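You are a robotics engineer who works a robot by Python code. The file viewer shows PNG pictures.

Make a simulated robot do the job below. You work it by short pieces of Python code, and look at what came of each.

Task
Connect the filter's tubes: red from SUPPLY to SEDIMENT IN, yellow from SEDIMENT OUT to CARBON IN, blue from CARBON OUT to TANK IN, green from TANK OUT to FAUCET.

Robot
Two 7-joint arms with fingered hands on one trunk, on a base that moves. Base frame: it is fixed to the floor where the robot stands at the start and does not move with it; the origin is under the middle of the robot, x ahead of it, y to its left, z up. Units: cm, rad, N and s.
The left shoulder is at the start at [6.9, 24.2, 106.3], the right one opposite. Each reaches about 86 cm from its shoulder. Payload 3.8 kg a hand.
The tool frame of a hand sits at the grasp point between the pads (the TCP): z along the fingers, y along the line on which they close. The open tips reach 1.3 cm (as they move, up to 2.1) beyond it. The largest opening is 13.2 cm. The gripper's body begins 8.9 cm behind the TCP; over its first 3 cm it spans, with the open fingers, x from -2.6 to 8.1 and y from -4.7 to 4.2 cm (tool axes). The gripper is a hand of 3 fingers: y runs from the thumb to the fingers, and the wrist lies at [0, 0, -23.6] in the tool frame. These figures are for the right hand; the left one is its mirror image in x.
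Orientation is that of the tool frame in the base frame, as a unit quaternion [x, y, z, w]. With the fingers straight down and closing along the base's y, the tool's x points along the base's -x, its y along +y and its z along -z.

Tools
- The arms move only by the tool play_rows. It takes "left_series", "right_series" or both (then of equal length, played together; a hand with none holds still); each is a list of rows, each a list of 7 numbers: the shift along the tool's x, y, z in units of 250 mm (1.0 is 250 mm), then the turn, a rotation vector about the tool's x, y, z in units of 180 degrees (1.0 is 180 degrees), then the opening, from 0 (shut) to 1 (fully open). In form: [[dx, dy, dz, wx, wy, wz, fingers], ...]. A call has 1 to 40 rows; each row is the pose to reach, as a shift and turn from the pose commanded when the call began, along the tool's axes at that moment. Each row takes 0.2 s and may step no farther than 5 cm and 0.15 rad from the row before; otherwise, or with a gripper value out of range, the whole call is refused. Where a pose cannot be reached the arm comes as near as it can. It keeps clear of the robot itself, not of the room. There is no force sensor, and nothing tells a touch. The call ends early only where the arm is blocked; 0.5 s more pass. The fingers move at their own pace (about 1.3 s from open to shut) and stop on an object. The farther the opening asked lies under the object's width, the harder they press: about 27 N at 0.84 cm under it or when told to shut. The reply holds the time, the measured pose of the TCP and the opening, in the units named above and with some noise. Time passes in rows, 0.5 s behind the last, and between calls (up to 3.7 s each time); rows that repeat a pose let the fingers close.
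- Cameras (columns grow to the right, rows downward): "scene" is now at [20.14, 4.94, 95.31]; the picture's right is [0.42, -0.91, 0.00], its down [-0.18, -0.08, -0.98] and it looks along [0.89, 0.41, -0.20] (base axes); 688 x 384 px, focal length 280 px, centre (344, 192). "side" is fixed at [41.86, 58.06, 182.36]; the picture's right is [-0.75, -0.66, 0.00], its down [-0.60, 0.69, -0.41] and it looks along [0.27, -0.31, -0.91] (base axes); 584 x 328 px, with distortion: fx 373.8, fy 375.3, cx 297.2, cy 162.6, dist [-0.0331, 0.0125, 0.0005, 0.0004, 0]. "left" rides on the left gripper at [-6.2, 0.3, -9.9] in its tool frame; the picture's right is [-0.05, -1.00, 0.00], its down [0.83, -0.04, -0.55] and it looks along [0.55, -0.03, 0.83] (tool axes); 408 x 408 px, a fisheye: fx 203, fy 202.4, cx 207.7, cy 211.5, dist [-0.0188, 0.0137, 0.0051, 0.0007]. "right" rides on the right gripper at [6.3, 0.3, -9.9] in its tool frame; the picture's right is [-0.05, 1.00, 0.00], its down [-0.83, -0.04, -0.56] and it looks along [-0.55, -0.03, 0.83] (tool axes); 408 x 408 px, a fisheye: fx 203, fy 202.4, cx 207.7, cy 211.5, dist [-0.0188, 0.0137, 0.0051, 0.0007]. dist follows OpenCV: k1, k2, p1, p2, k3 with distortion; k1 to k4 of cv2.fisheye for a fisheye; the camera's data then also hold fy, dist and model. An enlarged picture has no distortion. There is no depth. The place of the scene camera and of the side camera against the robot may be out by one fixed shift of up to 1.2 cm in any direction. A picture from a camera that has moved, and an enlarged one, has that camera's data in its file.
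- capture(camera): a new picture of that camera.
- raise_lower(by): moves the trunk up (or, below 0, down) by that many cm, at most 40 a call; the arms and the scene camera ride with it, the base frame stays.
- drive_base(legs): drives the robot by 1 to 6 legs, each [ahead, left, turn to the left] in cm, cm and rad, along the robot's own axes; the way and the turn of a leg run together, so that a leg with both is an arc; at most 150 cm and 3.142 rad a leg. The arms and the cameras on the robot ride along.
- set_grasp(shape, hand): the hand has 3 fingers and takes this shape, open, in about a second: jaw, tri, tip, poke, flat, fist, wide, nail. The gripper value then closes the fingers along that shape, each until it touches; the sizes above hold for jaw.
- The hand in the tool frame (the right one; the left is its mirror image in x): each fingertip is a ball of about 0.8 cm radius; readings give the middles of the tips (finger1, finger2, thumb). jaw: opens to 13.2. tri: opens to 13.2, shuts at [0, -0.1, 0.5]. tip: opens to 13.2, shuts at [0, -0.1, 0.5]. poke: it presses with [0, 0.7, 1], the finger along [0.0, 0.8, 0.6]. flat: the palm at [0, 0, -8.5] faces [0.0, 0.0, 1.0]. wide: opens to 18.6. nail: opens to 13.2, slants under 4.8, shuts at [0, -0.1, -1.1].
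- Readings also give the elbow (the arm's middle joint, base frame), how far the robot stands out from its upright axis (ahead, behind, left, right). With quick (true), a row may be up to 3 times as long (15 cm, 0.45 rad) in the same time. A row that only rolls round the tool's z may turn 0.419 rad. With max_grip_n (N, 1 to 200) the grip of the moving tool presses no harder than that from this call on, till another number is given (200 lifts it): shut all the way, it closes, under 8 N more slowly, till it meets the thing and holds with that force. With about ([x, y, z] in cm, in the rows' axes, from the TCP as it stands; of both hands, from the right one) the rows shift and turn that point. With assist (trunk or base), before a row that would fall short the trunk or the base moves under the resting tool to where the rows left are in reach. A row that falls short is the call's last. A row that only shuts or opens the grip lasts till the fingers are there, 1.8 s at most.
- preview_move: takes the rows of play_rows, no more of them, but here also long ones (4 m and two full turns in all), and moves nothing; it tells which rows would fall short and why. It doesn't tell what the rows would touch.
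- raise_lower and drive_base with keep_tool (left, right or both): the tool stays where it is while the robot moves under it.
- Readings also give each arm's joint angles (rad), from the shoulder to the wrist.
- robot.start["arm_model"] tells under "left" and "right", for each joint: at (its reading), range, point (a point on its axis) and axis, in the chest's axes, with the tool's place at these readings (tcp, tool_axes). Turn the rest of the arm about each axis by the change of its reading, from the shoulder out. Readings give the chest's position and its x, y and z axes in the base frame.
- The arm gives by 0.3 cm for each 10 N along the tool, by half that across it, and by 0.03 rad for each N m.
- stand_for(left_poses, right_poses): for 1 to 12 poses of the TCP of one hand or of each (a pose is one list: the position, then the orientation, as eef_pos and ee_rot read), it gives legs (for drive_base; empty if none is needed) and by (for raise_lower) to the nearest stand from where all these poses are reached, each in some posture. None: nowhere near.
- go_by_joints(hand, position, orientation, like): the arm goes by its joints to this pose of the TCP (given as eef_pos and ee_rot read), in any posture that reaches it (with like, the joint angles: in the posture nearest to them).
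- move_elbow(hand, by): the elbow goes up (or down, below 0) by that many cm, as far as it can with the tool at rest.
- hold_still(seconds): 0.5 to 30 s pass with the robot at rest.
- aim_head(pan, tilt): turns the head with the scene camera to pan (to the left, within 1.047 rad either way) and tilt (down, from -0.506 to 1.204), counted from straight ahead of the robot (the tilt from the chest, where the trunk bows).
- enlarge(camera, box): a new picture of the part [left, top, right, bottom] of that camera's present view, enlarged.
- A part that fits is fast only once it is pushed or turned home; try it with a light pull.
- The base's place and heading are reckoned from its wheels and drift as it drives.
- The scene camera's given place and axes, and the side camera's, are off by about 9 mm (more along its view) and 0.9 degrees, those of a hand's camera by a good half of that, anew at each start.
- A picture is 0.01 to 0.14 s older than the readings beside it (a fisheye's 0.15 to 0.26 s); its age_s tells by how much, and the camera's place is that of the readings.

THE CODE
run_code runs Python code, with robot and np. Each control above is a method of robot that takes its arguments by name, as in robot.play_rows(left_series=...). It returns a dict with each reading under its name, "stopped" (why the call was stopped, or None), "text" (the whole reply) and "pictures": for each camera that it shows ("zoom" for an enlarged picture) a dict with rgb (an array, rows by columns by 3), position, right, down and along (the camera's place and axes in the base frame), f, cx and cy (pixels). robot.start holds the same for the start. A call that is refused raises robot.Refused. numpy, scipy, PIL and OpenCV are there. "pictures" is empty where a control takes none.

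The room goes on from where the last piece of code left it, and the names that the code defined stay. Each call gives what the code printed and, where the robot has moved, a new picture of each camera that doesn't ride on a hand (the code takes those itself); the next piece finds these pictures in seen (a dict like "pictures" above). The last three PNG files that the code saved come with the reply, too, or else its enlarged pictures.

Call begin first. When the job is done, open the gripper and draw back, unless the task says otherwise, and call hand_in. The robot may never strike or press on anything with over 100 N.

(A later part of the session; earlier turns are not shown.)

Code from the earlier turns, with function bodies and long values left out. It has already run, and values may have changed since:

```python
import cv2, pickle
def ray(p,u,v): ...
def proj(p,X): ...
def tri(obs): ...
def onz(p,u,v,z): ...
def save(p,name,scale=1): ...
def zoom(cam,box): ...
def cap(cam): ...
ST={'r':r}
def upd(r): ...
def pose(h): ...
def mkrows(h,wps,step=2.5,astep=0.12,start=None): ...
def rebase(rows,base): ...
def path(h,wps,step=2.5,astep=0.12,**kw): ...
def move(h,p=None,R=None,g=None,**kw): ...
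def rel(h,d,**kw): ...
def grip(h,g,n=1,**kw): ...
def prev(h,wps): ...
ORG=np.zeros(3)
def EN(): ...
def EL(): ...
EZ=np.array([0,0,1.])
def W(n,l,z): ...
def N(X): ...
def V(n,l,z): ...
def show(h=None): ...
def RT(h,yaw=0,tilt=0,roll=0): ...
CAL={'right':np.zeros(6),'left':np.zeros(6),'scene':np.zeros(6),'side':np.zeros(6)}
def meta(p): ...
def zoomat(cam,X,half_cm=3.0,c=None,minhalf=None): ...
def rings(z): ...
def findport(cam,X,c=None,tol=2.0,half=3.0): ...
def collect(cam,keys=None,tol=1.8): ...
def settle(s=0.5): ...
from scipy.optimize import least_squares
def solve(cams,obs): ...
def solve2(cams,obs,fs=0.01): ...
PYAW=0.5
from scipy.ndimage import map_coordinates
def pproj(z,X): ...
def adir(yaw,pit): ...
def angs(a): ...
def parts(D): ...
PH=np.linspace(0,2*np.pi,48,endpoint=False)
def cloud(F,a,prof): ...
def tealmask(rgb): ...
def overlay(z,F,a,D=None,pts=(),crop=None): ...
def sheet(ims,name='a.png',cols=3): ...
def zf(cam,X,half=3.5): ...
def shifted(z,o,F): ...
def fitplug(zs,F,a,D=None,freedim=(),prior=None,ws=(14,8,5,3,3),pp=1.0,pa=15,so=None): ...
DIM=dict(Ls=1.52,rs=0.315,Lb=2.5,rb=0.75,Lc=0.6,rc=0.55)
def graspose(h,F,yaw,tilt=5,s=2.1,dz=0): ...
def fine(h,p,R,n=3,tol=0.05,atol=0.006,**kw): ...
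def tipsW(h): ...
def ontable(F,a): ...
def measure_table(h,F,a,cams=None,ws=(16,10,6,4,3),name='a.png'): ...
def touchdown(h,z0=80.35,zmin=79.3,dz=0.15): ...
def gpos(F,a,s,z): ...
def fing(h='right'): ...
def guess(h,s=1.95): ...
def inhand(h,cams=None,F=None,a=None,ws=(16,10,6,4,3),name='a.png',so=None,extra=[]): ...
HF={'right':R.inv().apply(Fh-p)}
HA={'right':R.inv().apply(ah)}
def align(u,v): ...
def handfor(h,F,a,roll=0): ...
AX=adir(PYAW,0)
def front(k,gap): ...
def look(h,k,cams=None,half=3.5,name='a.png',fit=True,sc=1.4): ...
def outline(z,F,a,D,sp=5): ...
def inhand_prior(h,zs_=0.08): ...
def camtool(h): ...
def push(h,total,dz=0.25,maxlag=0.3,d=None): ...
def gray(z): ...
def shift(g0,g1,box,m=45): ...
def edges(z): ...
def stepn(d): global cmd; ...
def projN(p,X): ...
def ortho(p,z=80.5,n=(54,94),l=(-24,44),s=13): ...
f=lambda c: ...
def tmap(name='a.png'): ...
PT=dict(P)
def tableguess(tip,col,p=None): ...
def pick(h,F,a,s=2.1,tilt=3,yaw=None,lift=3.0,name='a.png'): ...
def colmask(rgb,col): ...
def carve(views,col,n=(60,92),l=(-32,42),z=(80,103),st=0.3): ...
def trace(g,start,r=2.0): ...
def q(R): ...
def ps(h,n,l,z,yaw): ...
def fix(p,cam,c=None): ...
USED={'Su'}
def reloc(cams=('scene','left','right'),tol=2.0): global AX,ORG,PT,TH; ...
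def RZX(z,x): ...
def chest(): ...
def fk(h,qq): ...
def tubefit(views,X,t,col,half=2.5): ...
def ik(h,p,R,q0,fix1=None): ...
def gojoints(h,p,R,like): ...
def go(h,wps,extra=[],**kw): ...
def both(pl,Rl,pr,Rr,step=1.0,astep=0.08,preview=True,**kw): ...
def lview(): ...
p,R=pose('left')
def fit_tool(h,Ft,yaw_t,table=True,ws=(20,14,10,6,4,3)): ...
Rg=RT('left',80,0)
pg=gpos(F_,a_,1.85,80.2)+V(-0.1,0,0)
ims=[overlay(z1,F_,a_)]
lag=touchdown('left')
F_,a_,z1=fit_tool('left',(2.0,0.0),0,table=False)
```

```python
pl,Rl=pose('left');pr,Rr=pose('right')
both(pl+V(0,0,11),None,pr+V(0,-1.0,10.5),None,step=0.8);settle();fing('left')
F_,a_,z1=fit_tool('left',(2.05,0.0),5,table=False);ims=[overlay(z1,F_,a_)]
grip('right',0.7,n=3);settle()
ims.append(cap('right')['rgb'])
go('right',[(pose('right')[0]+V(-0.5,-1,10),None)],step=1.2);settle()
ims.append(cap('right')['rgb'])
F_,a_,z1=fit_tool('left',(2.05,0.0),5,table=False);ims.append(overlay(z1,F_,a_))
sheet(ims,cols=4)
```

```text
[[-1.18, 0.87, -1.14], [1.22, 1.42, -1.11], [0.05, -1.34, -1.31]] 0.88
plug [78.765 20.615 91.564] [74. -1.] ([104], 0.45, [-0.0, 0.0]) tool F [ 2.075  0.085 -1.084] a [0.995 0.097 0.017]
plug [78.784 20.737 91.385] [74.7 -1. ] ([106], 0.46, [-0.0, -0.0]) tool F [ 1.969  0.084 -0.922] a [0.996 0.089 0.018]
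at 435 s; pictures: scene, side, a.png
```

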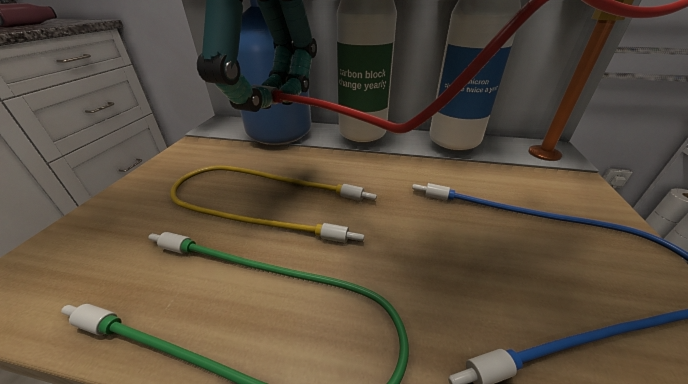

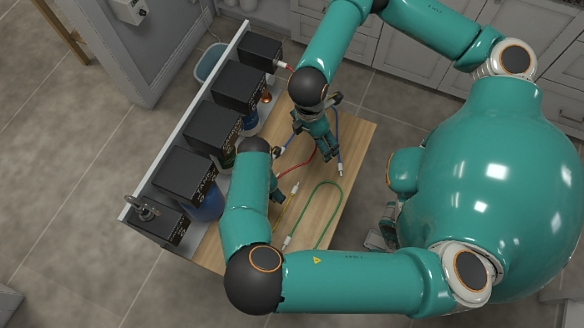

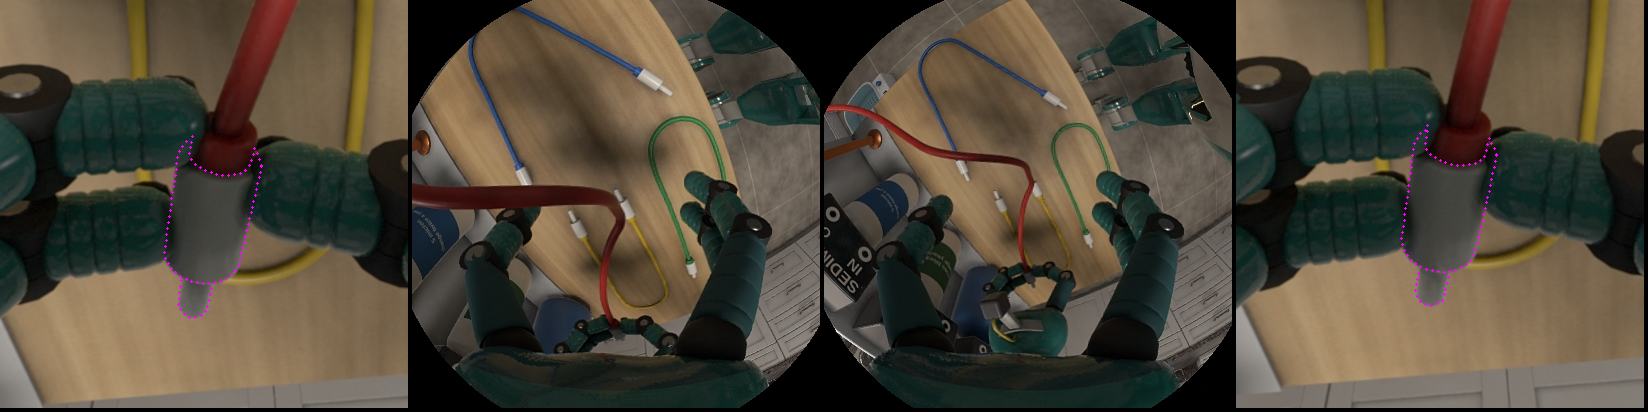

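```python
go('right',[(W(70,-6,109),RT('right',40,0),0.25),(W(72,-24,109),RT('right',20,0))])
HF['left']=np.array([2.03,0.08,-1.05]);HA['left']=np.array([0.996,0.09,0.015]);HA['left']/=np.linalg.norm(HA['left'])
def handat(h,k,gap,yawoff=0,pitoff=0,roll=0):
    a=adir(PYAW+yawoff,pitoff);T=PT[k]-gap*AX
    return handfor(h,T-DIM['Ls']*a,a,roll)
p1,R1=handat('left','Si',7,-3);p2,R2=handat('left','Si',1.5,-3)
go('left',[(W(77,12,97),RT('left',45,0)),(p1,R1),(p2,R2)],extra=[(p2+3.3*AX,R2)],step=1.2,astep=0.08);settle(1.0);show()
upd(robot.aim_head(pan=-0.1,tilt=0.3));settle()
zs=look('left','Si')
```

```text
left nlz [83.527  1.811 99.39 ] x [0.999 0.048 0.012] z [ 0.012 -0.002 -1.   ] gap 0.85 q [2.129, 0.536, -1.674, 1.314, 1.99, -1.353, -0.386] elb [ 68.195  27.166 128.02 ]
right nlz [ 72.28  -23.901 108.92 ] x [-0.937 -0.349  0.   ] z [ 0.  0. -1.] gap 3.42 q [1.833, 1.532, -1.157, 2.012, 1.958, -1.726, -0.983] elb [ 52.999 -45.784 126.85 ]
left px/cm 49.0 ring off (cm) [-0.11 -0.15]
scene px/cm 51.1 ring off (cm) None
tip-port [-1.59   0.053 -0.087] [-2.4 -0.2]
at 446 s; pictures: scene, side, a.png
```

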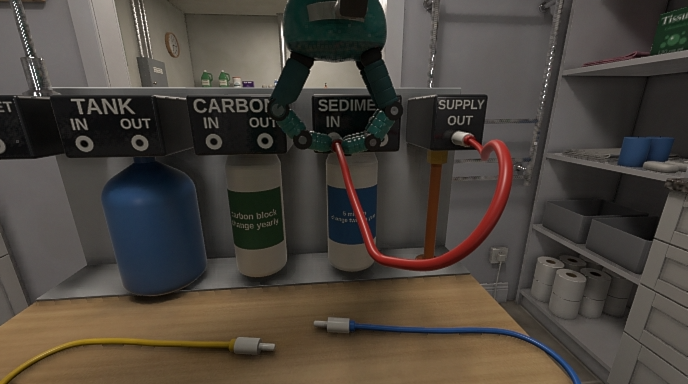

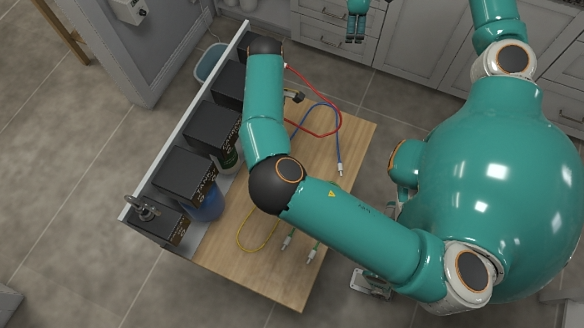

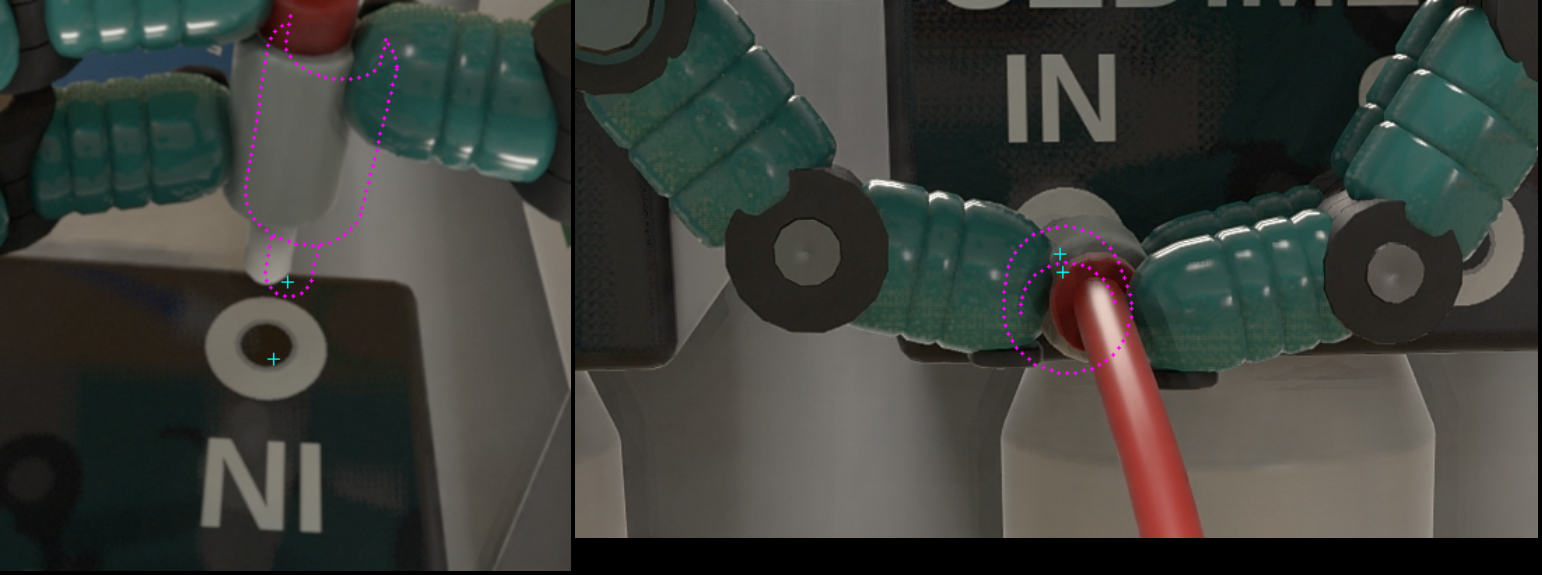

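```python
RR=0.9
def ringfit(z,X,ws=(14,8,4,3),occl=None):
    """shift of the camera (world) that puts the model ring of port X on the seen one; edges by gradient"""
    g=cv2.GaussianBlur(np.sqrt(cv2.cvtColor(np.asarray(z['rgb']).astype(np.uint8),cv2.COLOR_RGB2GRAY).astype(np.float32)+4)*16,(0,0),0.9)
    e1=np.cross(EZ,AX);circ=RR*(np.outer(np.cos(PH),e1)+np.outer(np.sin(PH),EZ));d=np.zeros(3)
    rs=rings(z);u=pproj(z,X)[0];dep=(X-z['position'])@z['along'];s=z['f']/dep
    rs=[r_ for r_ in rs if np.hypot(r_[0]-u[0],r_[1]-u[1])<0.9*s]
    if rs: o=(np.median(np.array(rs)[:,:2],0)-u)/s;d=o[0]*z['right']+o[1]*z['down'];ws=ws[1:]
    for w in ws:
        P2=pproj(z,X+d+circ);tg=np.roll(P2,-1,0)-np.roll(P2,1,0);nn=np.c_[tg[:,1],-tg[:,0]];nn/=np.linalg.norm(nn,axis=1)[:,None]
        if (nn*(P2-P2.mean(0))).sum()<0: nn=-nn
        ss=np.arange(-w-1,w+1.01,0.5);idx=[];Q=[]
        for i in range(len(P2)):
            if occl is not None and occl(P2[i]): continue
            pts=P2[i]+np.outer(ss,nn[i]);v=map_coordinates(g,[pts[:,1],pts[:,0]],order=1,mode='nearest');gr=v[:-4]-v[4:];k=gr.argmax()
            if gr[k]<8: continue
            lo,hi=max(0,k-2),min(len(gr),k+3);wt=np.maximum(gr[lo:hi],0)**2;idx.append(i);Q.append(P2[i]+nn[i]*(wt@ss[2:-2][lo:hi])/wt.sum())
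        if len(idx)<10: return None,0
        Q=np.array(Q)
        f=lambda d:np.r_[((pproj(z,X+d+circ[idx])-Q)*nn[idx]).sum(1)/3.0,d/0.3,d@AX/0.1]
        d=least_squares(f,d,loss='soft_l1',f_scale=0.5).x
    return d,len(idx)
def servo(h,k,F=None,a=None,usescene=True,name='a.png',half=3.3,ws=(20,14,10,6,4,3)):
    p,R=pose(h)
    if F is None: F=p+R.apply(HF[h]);a=R.apply(HA[h])
    z=zf(h,(F+PT[k])/2-0.9*a,half)
    cz=z['position']+R.apply([0,0,9.9]) # tool plane from the camera's own reading
    corr=R.inv().apply(np.array([z['right'],z['down'],z['along']]).T@CAL[h][:3])[2]
    pri=lambda F,a:[(R.inv().apply(F-1.3*a-cz)[2]+corr-ZH[h])/0.1]
    best=None
    for dx,dy in ((0,0),(-0.3,0),(0.3,0),(0,0.35),(0,-0.35)):
        o=fitplug([z],F+dx*a+dy*R.apply([0,1,0]),a,prior=pri,so=[0.002],ws=ws,pp=0.6,pa=8);sc_=o[3][0][0]/(0.5+o[3][1])
        if best is None or sc_>best[0]: best=(sc_,o)
    F,a,_,q_,zz=best[1]
    hull=[cv2.convexHull(pproj(z,cloud(F,a,pr_)).astype(np.float32)) for pr_ in parts(DIM)[:2]]
    d,nr=ringfit(z,PT[k],occl=lambda u:any(cv2.pointPolygonTest(H_,(float(u[0]),float(u[1])),True)>-7 for H_ in hull))
    T=F+DIM['Ls']*a;off=T-(PT[k]+d)
    HF[h]=R.inv().apply(F-p);HA[h]=R.inv().apply(a)
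    print('fit',q_,'tool F',HF[h],'a',HA[h],'| ring shift',np.round(N(ORG+d),2),nr,'| tip-port',np.round(N(ORG+off),2),'yaw,pitch',np.round(angs(a),1))
    e1=np.cross(EZ,AX);circ=PT[k]+d+RR*(np.outer(np.cos(PH[::6]),e1)+np.outer(np.sin(PH[::6]),EZ))
    Tm=T-2*((T-PT[k]-d)@AX)*AX
    ims=[overlay(z,F,a,pts=[PT[k]+d,Tm]+list(circ)),overlay(z,None,None)]
    if usescene:
        zs_=zf('scene',PT[k]-2*AX,2.2)
        if zs_ is not None: ims.append(overlay(zs_,F-d,a,pts=[PT[k]]))
    if name: sheet([cv2.resize(i_,None,fx=1.15,fy=1.15) for i_ in ims],name)
    return off,a
ZH={'left':-1.05,'right':-1.05}
off,a_=servo('left','Si');fing('left')
```

```text
fit ([106], 0.43, [0.0, 0.0]) tool F [ 1.793  0.393 -1.041] a [ 0.997  0.075 -0.008] | ring shift [ 0.04 -0.1  -0.24] 48 | tip-port [-1.85 -0.15  0.17] yaw,pitch [-1.6  1.1]
[[-1.2, 1.01, -1.14], [1.22, 1.42, -1.11], [0.05, -1.34, -1.31]] 0.85
at 446 s; pictures: a.png
```

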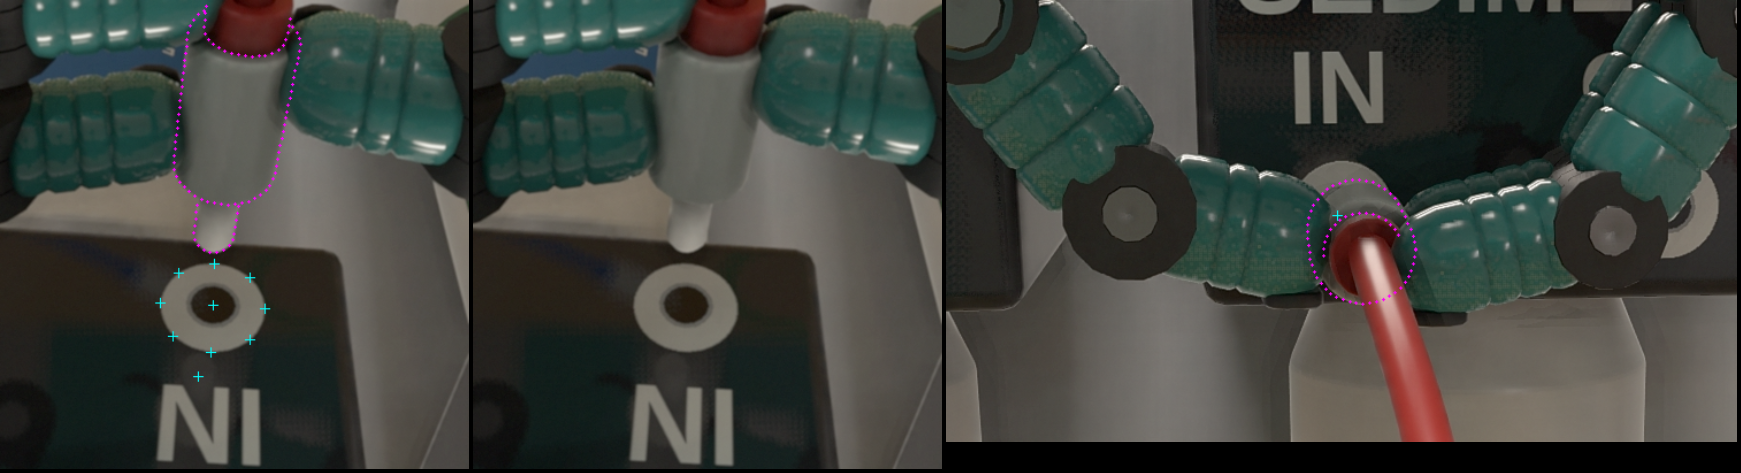

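```python
rel('left',V(1.35,0.15,-0.07),step=0.5);settle()
off,a_=servo('left','Si',half=2.6)
```

```text
fit ([143], 0.49, [0.0, 0.0]) tool F [ 1.924  0.226 -1.164] a [ 0.997  0.076 -0.004] | ring shift [ 0.13  0.01 -0.24] 40 | tip-port [-0.53 -0.06  0.19] yaw,pitch [-1.6  0.9]
at 447 s; pictures: scene, side, a.png
```

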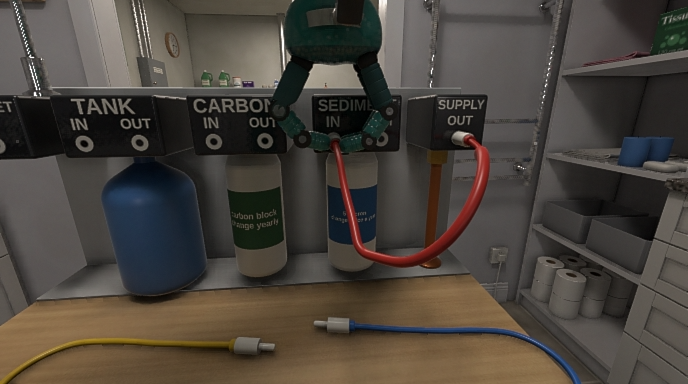

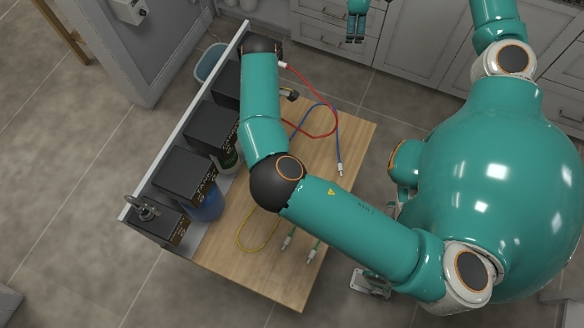

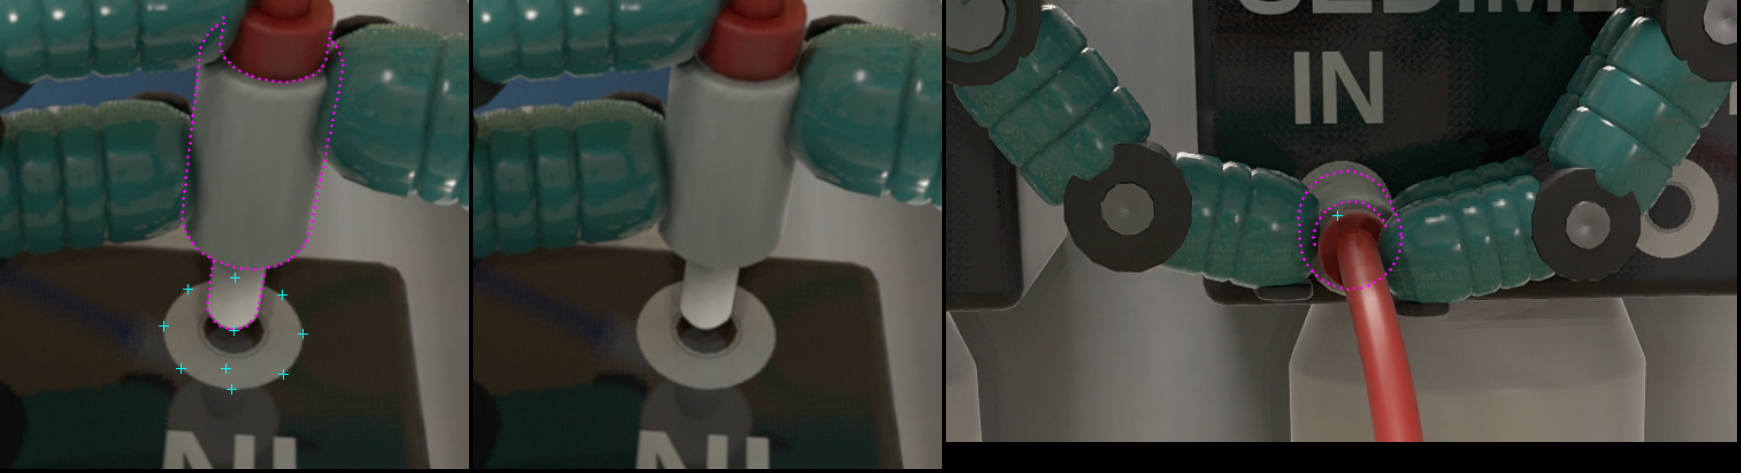

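```python
def pushin(h,k,total,dz=0.2,maxlag=0.6,name='a.png',state=None):
    c=fix(cap(h),h);p,R=pose(h);u=proj(c,p+R.apply(HF[h]));B=[u[0]-34,u[1]-40,u[0]+34,u[1]+28]
    p0=p;cmd=0;ims=[];sg=np.sign(dz)
    for i in range(int(round(abs(total/dz)))):
        r=rel(h,dz*AX);cmd+=dz;mv=pose(h)[0]-p0;lag=cmd-mv@AX
        im=overlay(zoom(h,B),None,None)[40:370,70:340].copy();cv2.putText(im,'%.1f'%cmd,(3,15),0,0.5,(0,255,255),1);ims.append(im)
        print('cmd %.2f moved'%cmd,np.round(N(ORG+mv),2),'lag %.2f'%lag,r[h+'_finger_gap'])
        if sg*lag>maxlag or r.get('stopped'): break
    sheet(ims,name,cols=6);return lag
lag=pushin('left','Si',2.4)
```

```text
cmd 0.20 moved [ 0.3  -0.01 -0.13] lag -0.10 0.85
cmd 0.40 moved [0.46 0.04 0.  ] lag -0.07 0.85
cmd 0.60 moved [ 0.7  -0.04  0.02] lag -0.10 0.85
cmd 0.80 moved [0.76 0.01 0.06] lag 0.04 0.84
cmd 1.00 moved [ 0.86 -0.   -0.03] lag 0.14 0.84
cmd 1.20 moved [1.16 0.11 0.05] lag 0.04 0.86
cmd 1.40 moved [1.27 0.03 0.01] lag 0.13 0.86
cmd 1.60 moved [ 1.31 -0.01 -0.01] lag 0.29 0.86
cmd 1.80 moved [ 1.33  0.07 -0.05] lag 0.47 0.86
cmd 2.00 moved [ 1.5  -0.08  0.06] lag 0.50 0.86
cmd 2.20 moved [ 1.55 -0.08  0.05] lag 0.65 0.86
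at 454 s; pictures: scene, side, a.png
```

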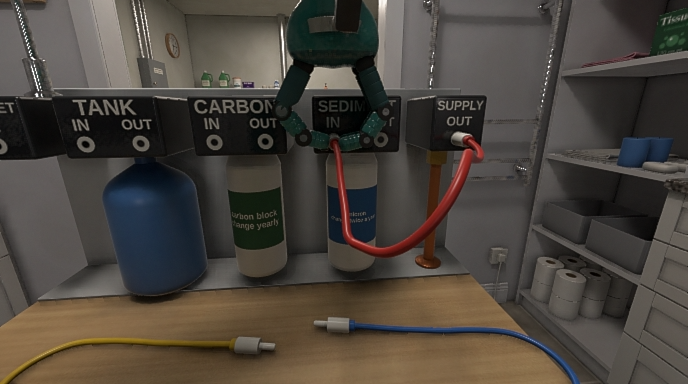

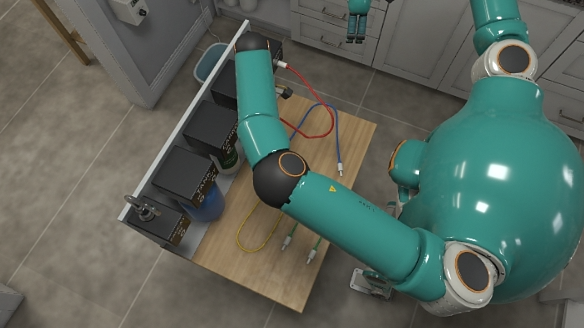

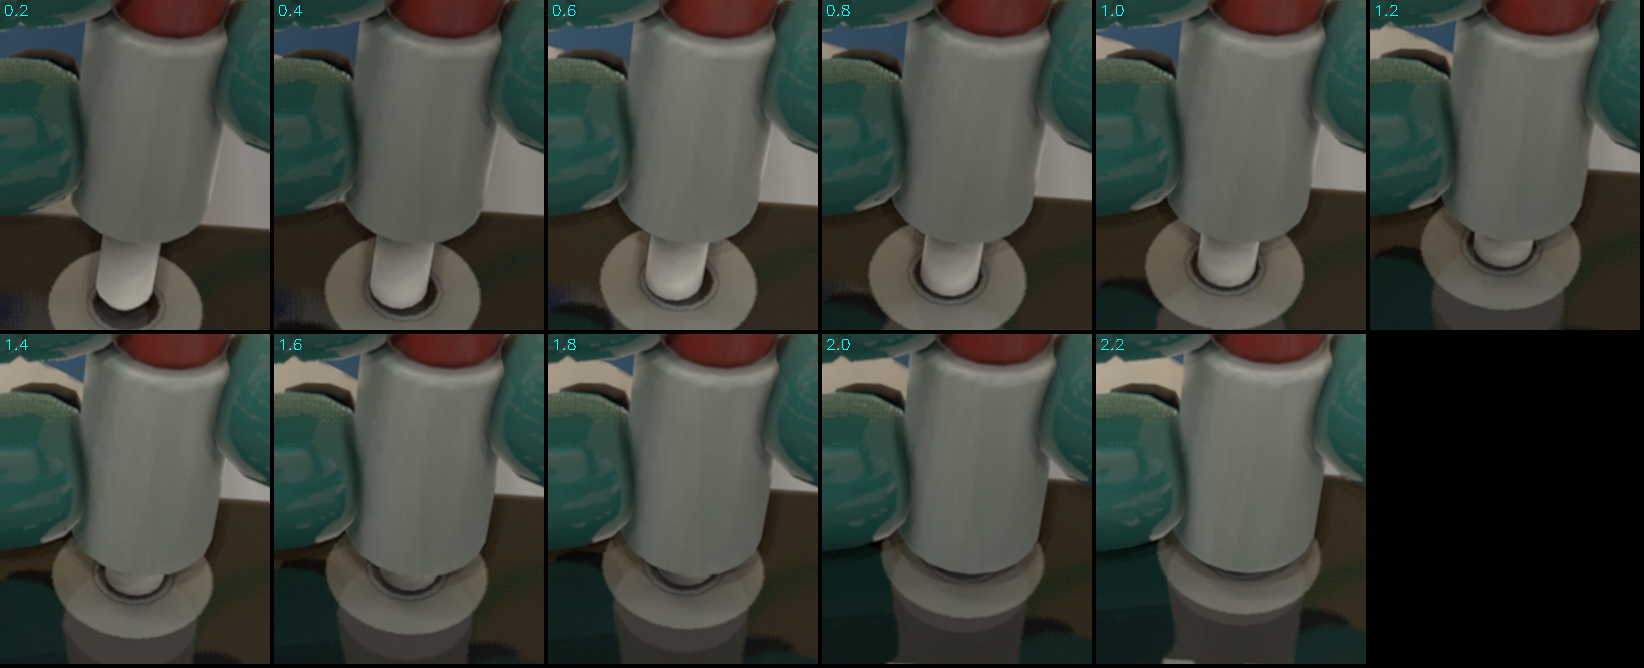

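```python
rel('left',-0.55*AX);settle()
ims=[overlay(zf('left',PT['Si']-1.3*AX,2.6),None,None),overlay(zf('left',PT['Si']+V(-1,-3,2),5),None,None)]
p,R=pose('left');print(N(p)-N(PT['Si']))
grip('left',0.135,n=3);settle();fing('left')
ims.append(overlay(zf('left',PT['Si']-1.3*AX,2.6),None,None))
sheet(ims,cols=4)
```

```text
[-2.319  0.057 -1.237]
[[-1.2, 1.69, -1.09], [1.22, 1.66, -1.16], [0.05, -1.82, -1.18]] 1.79
at 457 s; pictures: scene, side, a.png
```

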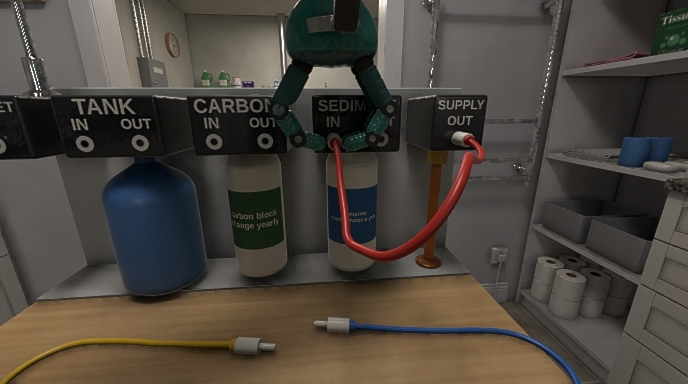

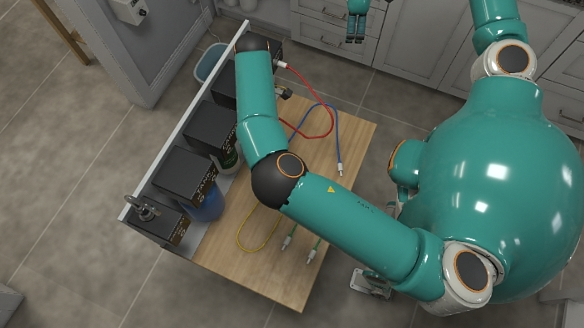

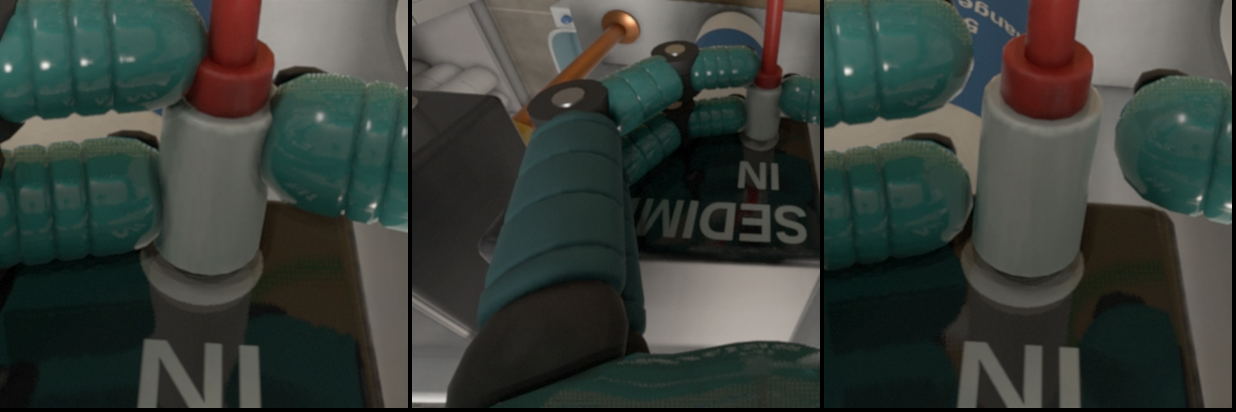

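```python
p,R=pose('left');c=p+R.apply([0,0,-1.1]);Rn=RT('left',PYAW-3,4)
move('left',c+V(-0.3,-0.1,0)-Rn.apply([0,0,-1.1]),Rn,step=0.3,astep=0.04)
grip('left',0.0,max_grip_n=8);settle(1.0);grip('left',0.0,n=4,max_grip_n=27);settle();fing('left');print(N(pose('left')[0])-N(PT['Si']))
HF['left']=np.array([2.2,0,-1.1])
lag=pushin('left','Si',1.2,dz=0.15,maxlag=0.62)
```

```text
[[-1.27, 1.12, -1.2], [1.23, 1.21, -1.12], [0.03, -1.42, -1.21]] 0.9
[-2.524  0.009 -1.277]
cmd 0.15 moved [0.02 0.02 0.01] lag 0.13 0.81
cmd 0.30 moved [0.03 0.   0.  ] lag 0.27 0.76
cmd 0.45 moved [ 0.05  0.   -0.01] lag 0.40 0.76
cmd 0.60 moved [0.08 0.01 0.02] lag 0.52 0.76
cmd 0.75 moved [0.29 0.01 0.01] lag 0.46 0.75
cmd 0.90 moved [ 0.6  -0.01 -0.02] lag 0.30 0.75
cmd 1.05 moved [ 0.6   0.   -0.02] lag 0.45 0.75
cmd 1.20 moved [0.64 0.01 0.01] lag 0.56 0.75
at 465 s; pictures: scene, side, a.png
```

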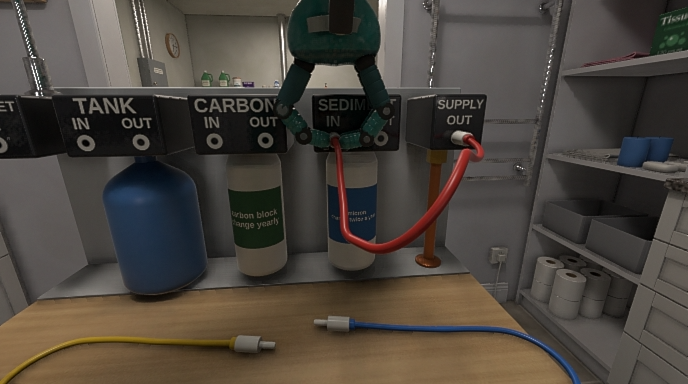

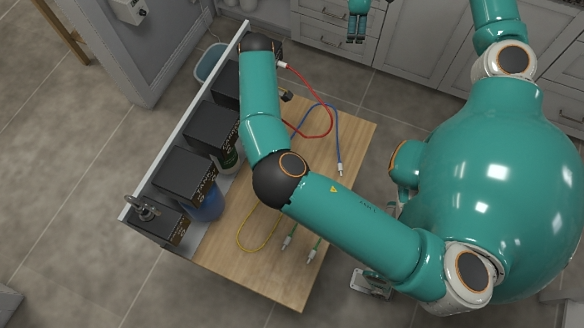

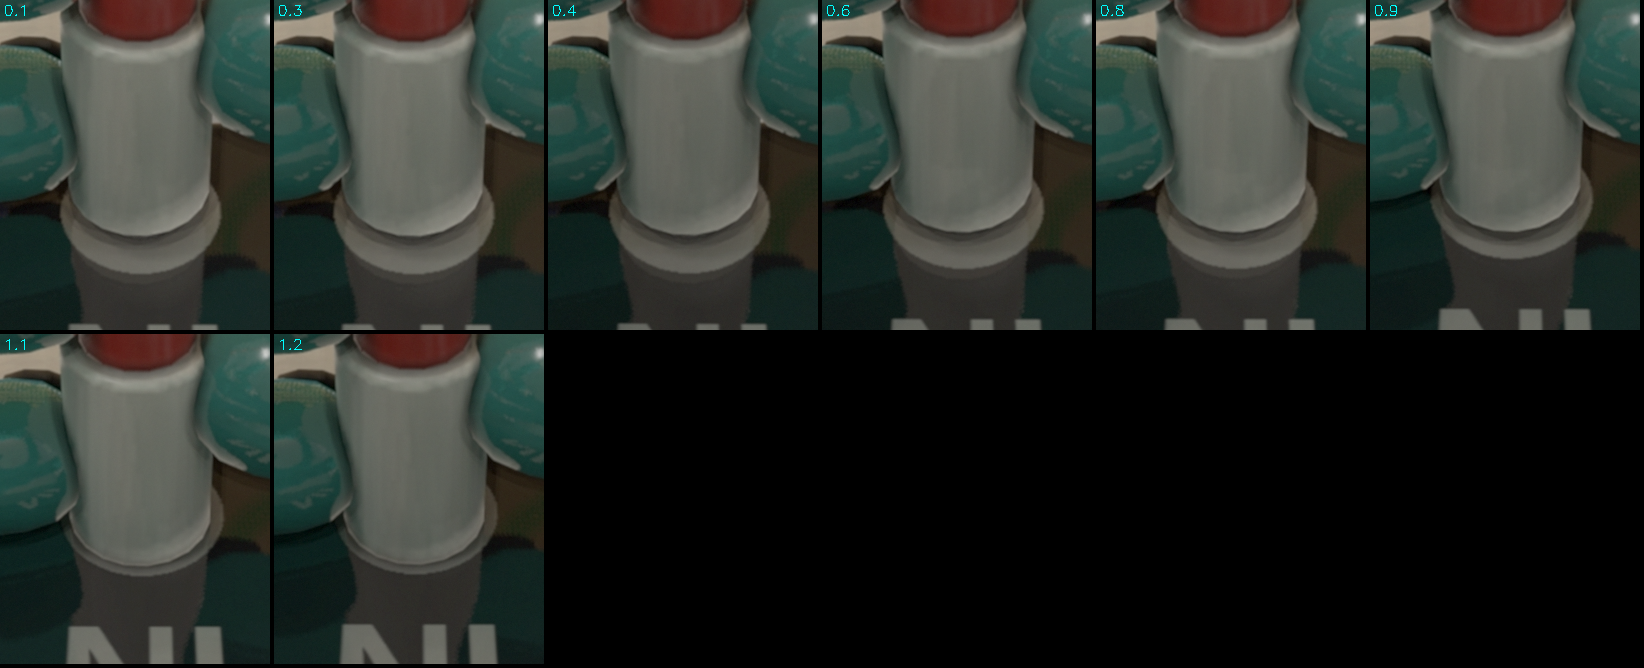

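```python
def pulltest(h,k,lag,name='b.png'):
    rel(h,-(lag-0.05)*AX);grip(h,0.0,n=3,max_grip_n=3)
    ims=[];p0=pose(h)[0]
    for i in range(3):
        rel(h,-0.17*AX);settle();ims.append(overlay(zf(h,PT[k]-1.0*AX,2.0),None,None)[30:390,40:370]);print('pull %.2f moved %.2f'%(0.17*(i+1),-(pose(h)[0]-p0)@AX))
    rel(h,0.25*AX)
    return ims
def letgo(h,k,g=0.2):
    grip(h,g,n=3);p,R=pose(h)
    rel(h,-R.apply([0,0,3])-0.8*AX,step=0.8);rel(h,V(-5,0,3),step=1.5);settle();USED.add(k)
    return [overlay(zf(h,PT[k]-1*AX,3),None,None)]
ims=pulltest('left','Si',lag)+letgo('left','Si')
sheet(ims,cols=4)
go('left',[(W(74,26,106),RT('left',0,0))]);settle()
Sc=fix(cap('scene'),'scene');Sd=fix(zoom('side',[250,50,370,200]),'side')
sheet([overlay(zoom('scene',[300,90,520,290]),None,None),overlay(Sd,None,None)],'b.png')
```

```text
pull 0.17 moved 0.03
pull 0.34 moved 0.03
pull 0.51 moved 0.08
at 477 s; pictures: scene, side, a.png, b.png
```

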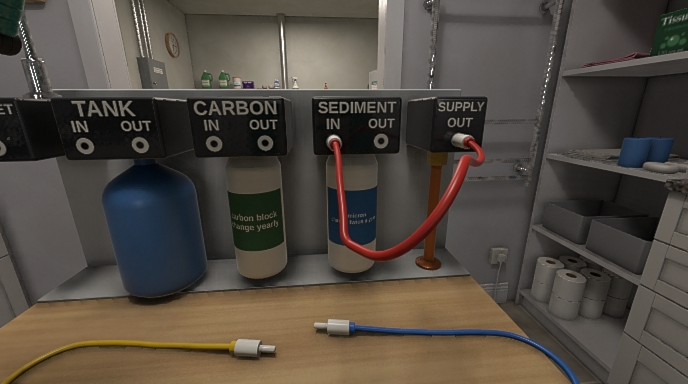

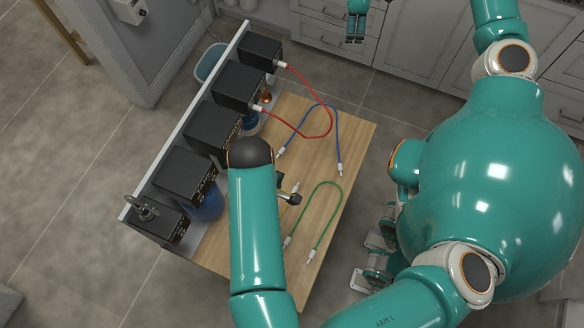

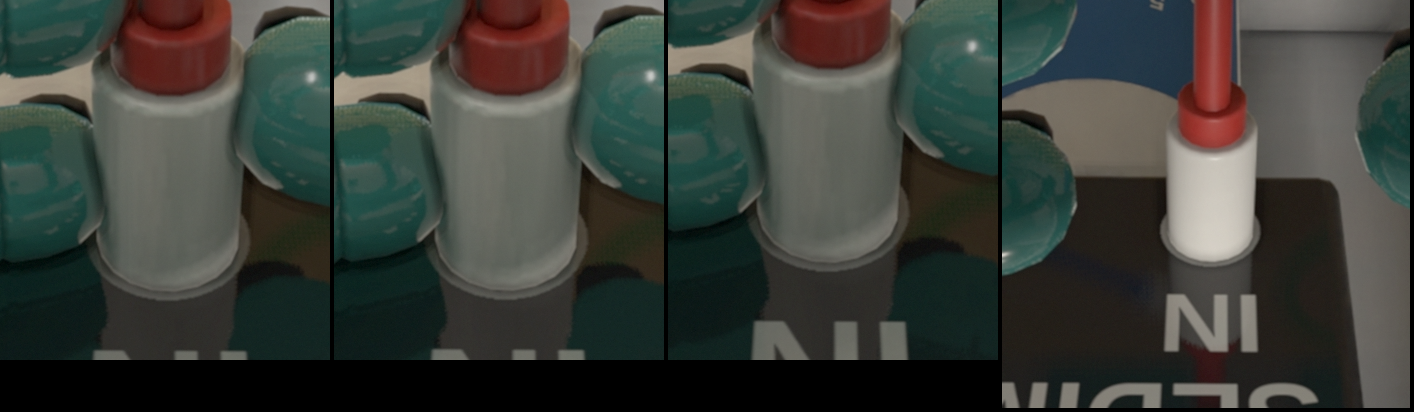

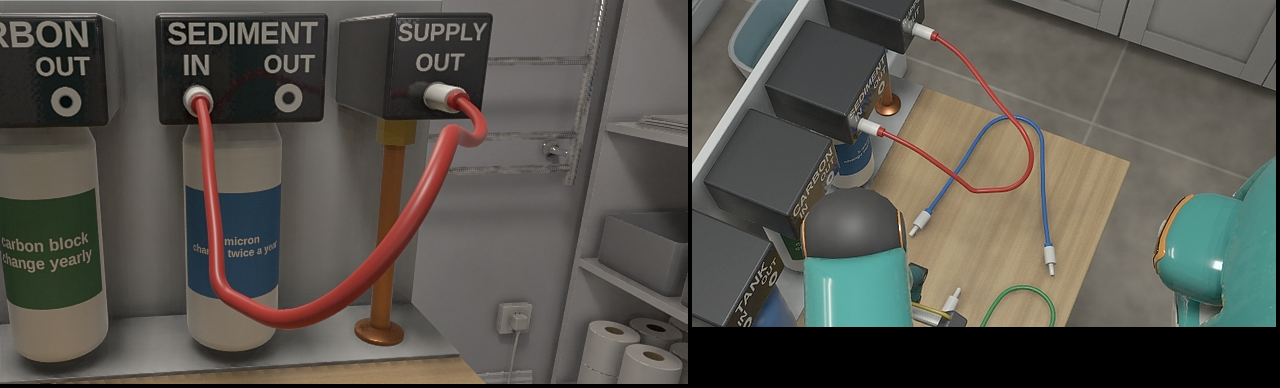

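```python
go('left',[(W(76,40,102),RT('left',-45,0),0.2)])
upd(robot.aim_head(pan=0.2,tilt=0.65));settle()
sc=fix(cap('scene'),'scene')
Fy1,ay1=measure_table('scene',W(72.8,10.2,80.75),adir(-92,0),cams=['scene'],ws=(24,16,10,6,4,3),name='b.png')
Fy2,ay2=measure_table('scene',W(81.6,9.8,80.75),adir(-90,0),cams=['scene'],ws=(24,16,10,6,4,3),name='c.png')
Rg=RT('right',angs(ay1)[0],1.5);pg=gpos(Fy1,ay1,2.1,84)
go('right',[(W(72,-5,108),RT('right',-30,0),0.19),(W(72.5,12,104),Rg),(pg,Rg)],extra=[(pg-4.4*EZ,Rg)]);settle();show()
Fy1,ay1=measure_table('right',Fy1,ay1,cams=['right'],ws=(24,16,10,6,4,3))
```

```text
plug [72.557 10.486 80.723] [-90.4  -2.8] ([137], 0.38, [-0.0, 0.01])
plug [81.603 10.174 80.752] [-99.   -0.5] ([29], 0.05, [-0.0, -0.0])
left nlz [ 75.92   39.866 102.   ] x [ 0.709 -0.705 -0.004] z [-0.002  0.004 -1.   ] gap 2.34 q [2.004, 1.616, -1.67, 1.902, 1.874, -1.464, -1.695] elb [ 50.63   55.712 127.99 ]
right nlz [72.816 12.407 84.25 ] x [ 0.013  1.    -0.025] z [ 0.003 -0.025 -1.   ] gap 2.34 q [1.902, 0.342, -1.681, 1.545, 1.67, -1.203, 1.578] elb [ 69.846 -14.58  118.89 ]
plug [72.834 10.641 80.75 ] [-93.5  -0.3] ([131], 0.25, [0.0, -0.0])
at 487 s; pictures: scene, side, b.png, c.png, a.png
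```

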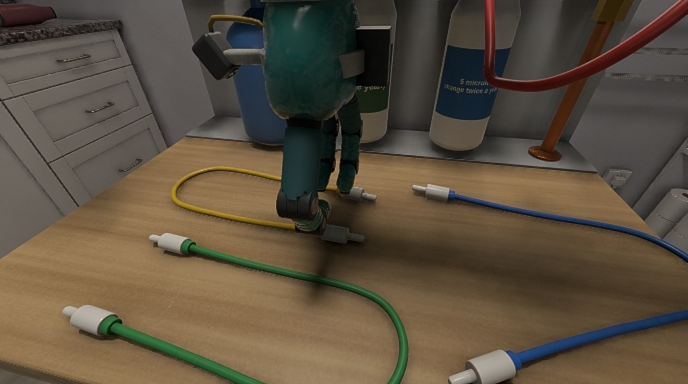

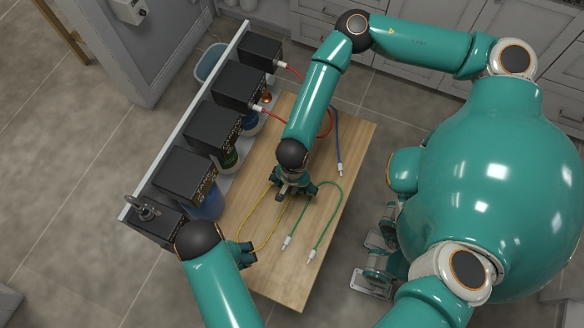

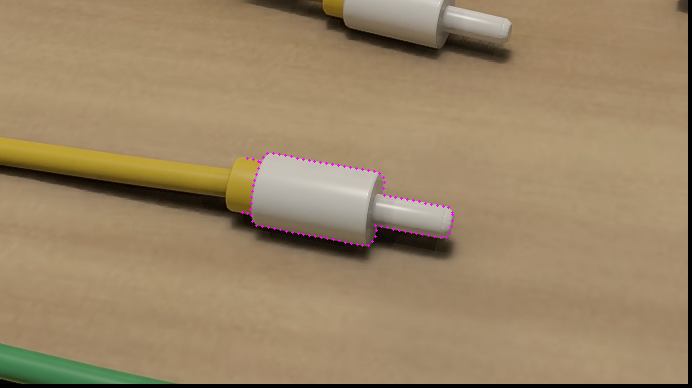

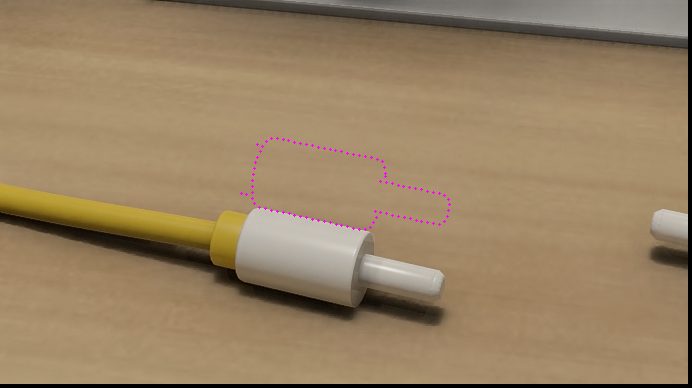

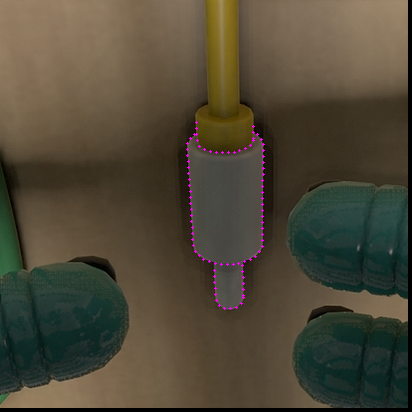

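```python
NOM={'right':np.array([6.3,0.3,-9.9]),'left':np.array([-6.2,0.3,-9.9])}
def tcp_cam(h,z):
    R=pose(h)[1];M=np.array([z['right'],z['down'],z['along']]).T
    return z['position']-M@CAL[h][:3]-R.apply(NOM[h])
def multifit(z,F,a,prior,offs=(0,),ws=(20,14,10,6,4,3),lat=None):
    best=None;lat=np.cross(EZ,a) if lat is None else lat
    for dx,dy in [(0,0)]+[(s*o*i,s*o*(1-i)) for o in offs if o for s in(1,-1) for i in(0,1)]:
        o=fitplug([z],F+dx*a+dy*lat,a,prior=prior,so=[0.003],ws=ws,pp=0.8,pa=10);sc_=o[3][0][0]/(0.5+o[3][1])
        if best is None or sc_>best[0]: best=(sc_,o)
    return best[1][0],best[1][1],best[1][3]
def see_table(h,F,a,offs=(0.5,),half=4):
    z=zf(h,F-1*a,half);F,a,q_=multifit(z,F,a,ontable,offs)
    p=tcp_cam(h,z) if h in NOM else None
    print(h,'plug',N(F),np.round(angs(a),1),q_[:2],'' if p is None else ('tool',pose(h)[1].inv().apply(F-p)))
    return F,a,p,overlay(z,F,a)
def see_hand(h,offs=(0.35,)):
    p,R=pose(h);F=p+R.apply(HF[h]);a=R.apply(HA[h]);z=zf(h,F-1*a,3.4);p=tcp_cam(h,z)
    F,a,q_=multifit(z,p+R.apply(HF[h]),a,lambda F,a:[(R.inv().apply(F-1.3*a-p)[2]-ZH[h])/0.1],offs,lat=R.apply([0,1,0]))
    HF[h]=R.inv().apply(F-p);HA[h]=R.inv().apply(a);print(h,'in hand',HF[h],HA[h],q_[:2],ST['r'][h+'_fingertips'])
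    return overlay(z,F,a)
def pick2(h,F,a,s=2.08,tilt=1.5,dyaw=0,lift=3.0):
    ims=[]
    for zt in (81.5,81.4):
        F,a,p,im=see_table(h,F,a);ims.append(im)
        Rg=RT(h,angs(a)[0]+dyaw,tilt);tg=gpos(F,a,s,zt)-Rg.apply([0,0,-1.1]);d=tg-p
        if zt==81.4: d[2]=0
        if np.linalg.norm(d)>0.09: move(h,pose(h)[0]+d,Rg,step=0.8,astep=0.06);settle()
    lag=touchdown(h);rel(h,(lag-0.15)*EZ)
    grip(h,0.0,max_grip_n=8);settle(1.0);grip(h,0.0,n=4,max_grip_n=25);settle(1.0)
    sg=-1 if h=='right' else 1
    HF[h]=np.array([sg*2.15,0,-1.05]);HA[h]=np.array([sg*1.0,0,0]);ims.append(see_hand(h))
    rel(h,lift*EZ,step=0.8);settle(1.0);ims.append(see_hand(h))
    sheet(ims,cols=4)
ZH={'left':-0.98,'right':-1.05}
pick2('right',Fy1,ay1,dyaw=2)
```

```text
right plug [72.834 10.641 80.75 ] [-93.6  -0.3] ([127], 0.2) ('tool', array([-1.582,  0.026,  3.433]))
right plug [72.876 10.618 80.822] [-93.6   0.2] ([120], 0.3) ('tool', array([-2.163,  0.047, -0.349]))
touch [80.53 80.23 80.12 79.97 79.76 79.68 79.65 79.63 79.6 ] 0.27
right in hand [-2.123 -0.428 -1.145] [-0.987 -0.162  0.017] ([125], 0.37) [[1.2, 1.04, -1.23], [-1.13, 1.12, -1.24], [0.03, -1.32, -1.41]]
right in hand [-2.17  -0.428 -0.977] [-0.987 -0.162  0.013] ([129], 0.53) [[1.13, 1.01, -1.11], [-1.19, 1.12, -1.11], [0.0, -1.41, -1.25]]
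at 501 s; pictures: scene, side, a.png
```

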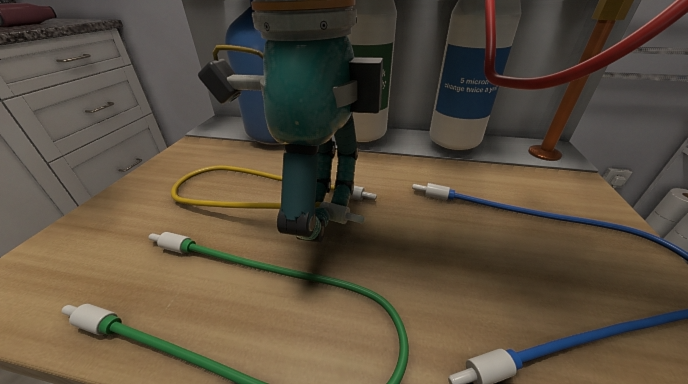

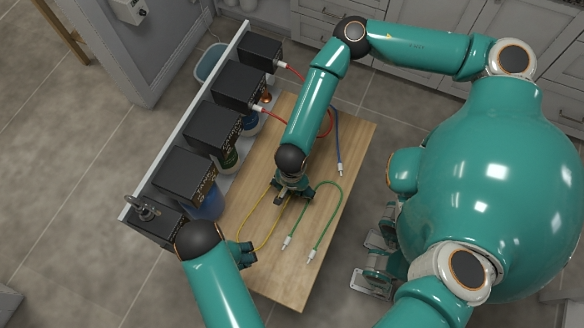

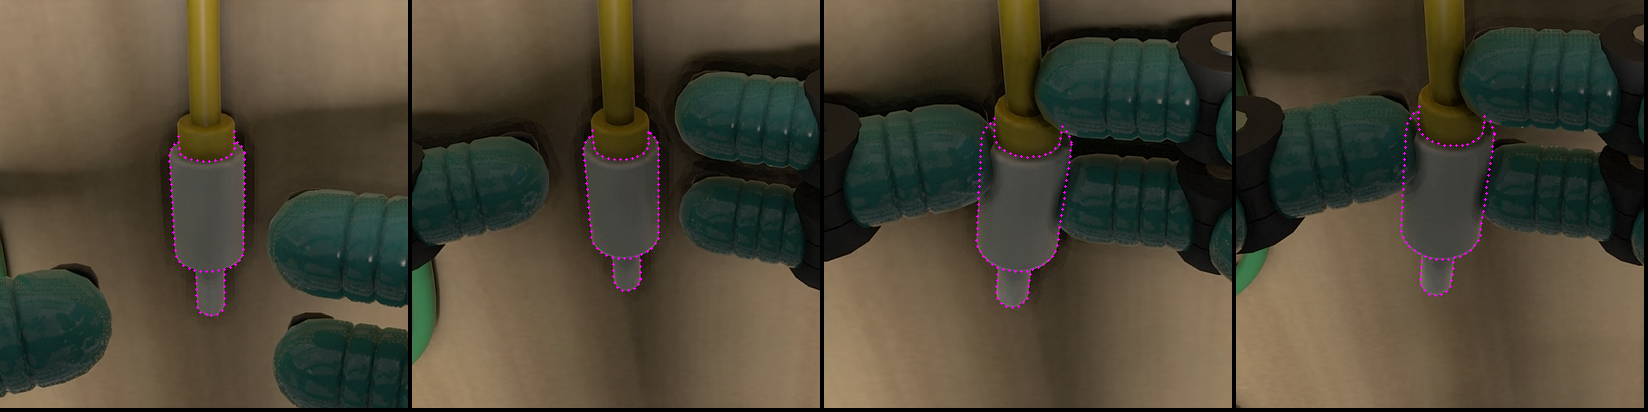

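```python
go('right',[(W(65,11,83.5),RT('right',-100,1.5))],step=0.8);settle();show('right')
im=see_hand('right')
c=fix(cap('left'),'left');o1=ortho(c,z=80.75,n=(60,92),l=(-5,42),s=14)
Fy2,ay2,_,im2=see_table('left',W(78.5,9.8,80.75),adir(-90,0),offs=(0.8,1.6),half=5)
sheet([im,o1,im2])
```

```text
right nlz [65.088 11.133 83.41 ] x [ 0.179  0.983 -0.03 ] z [-0.003 -0.03  -1.   ] gap 0.73 q [1.936, 0.361, -1.716, 1.829, 1.588, -1.152, 2.021] elb [ 69.325 -14.851 119.88 ]
right in hand [-2.12  -0.434 -0.989] [-0.987 -0.16   0.025] ([122], 0.47) [[1.13, 1.01, -1.11], [-1.19, 1.12, -1.11], [0.0, -1.41, -1.25]]
numpy/_core/fromnumeric.py:3860: RuntimeWarning: Mean of empty slice.
  return _methods._mean(a, axis=axis, dtype=dtype,
numpy/_core/_methods.py:144: RuntimeWarning: invalid value encountered in scalar divide
  ret = ret.dtype.type(ret / rcount)
left plug [78.5   9.8  80.75] [-90.   0.] ([0], nan) ('tool', array([23.389, 19.235, 21.063]))
at 504 s; pictures: scene, side, a.png
```

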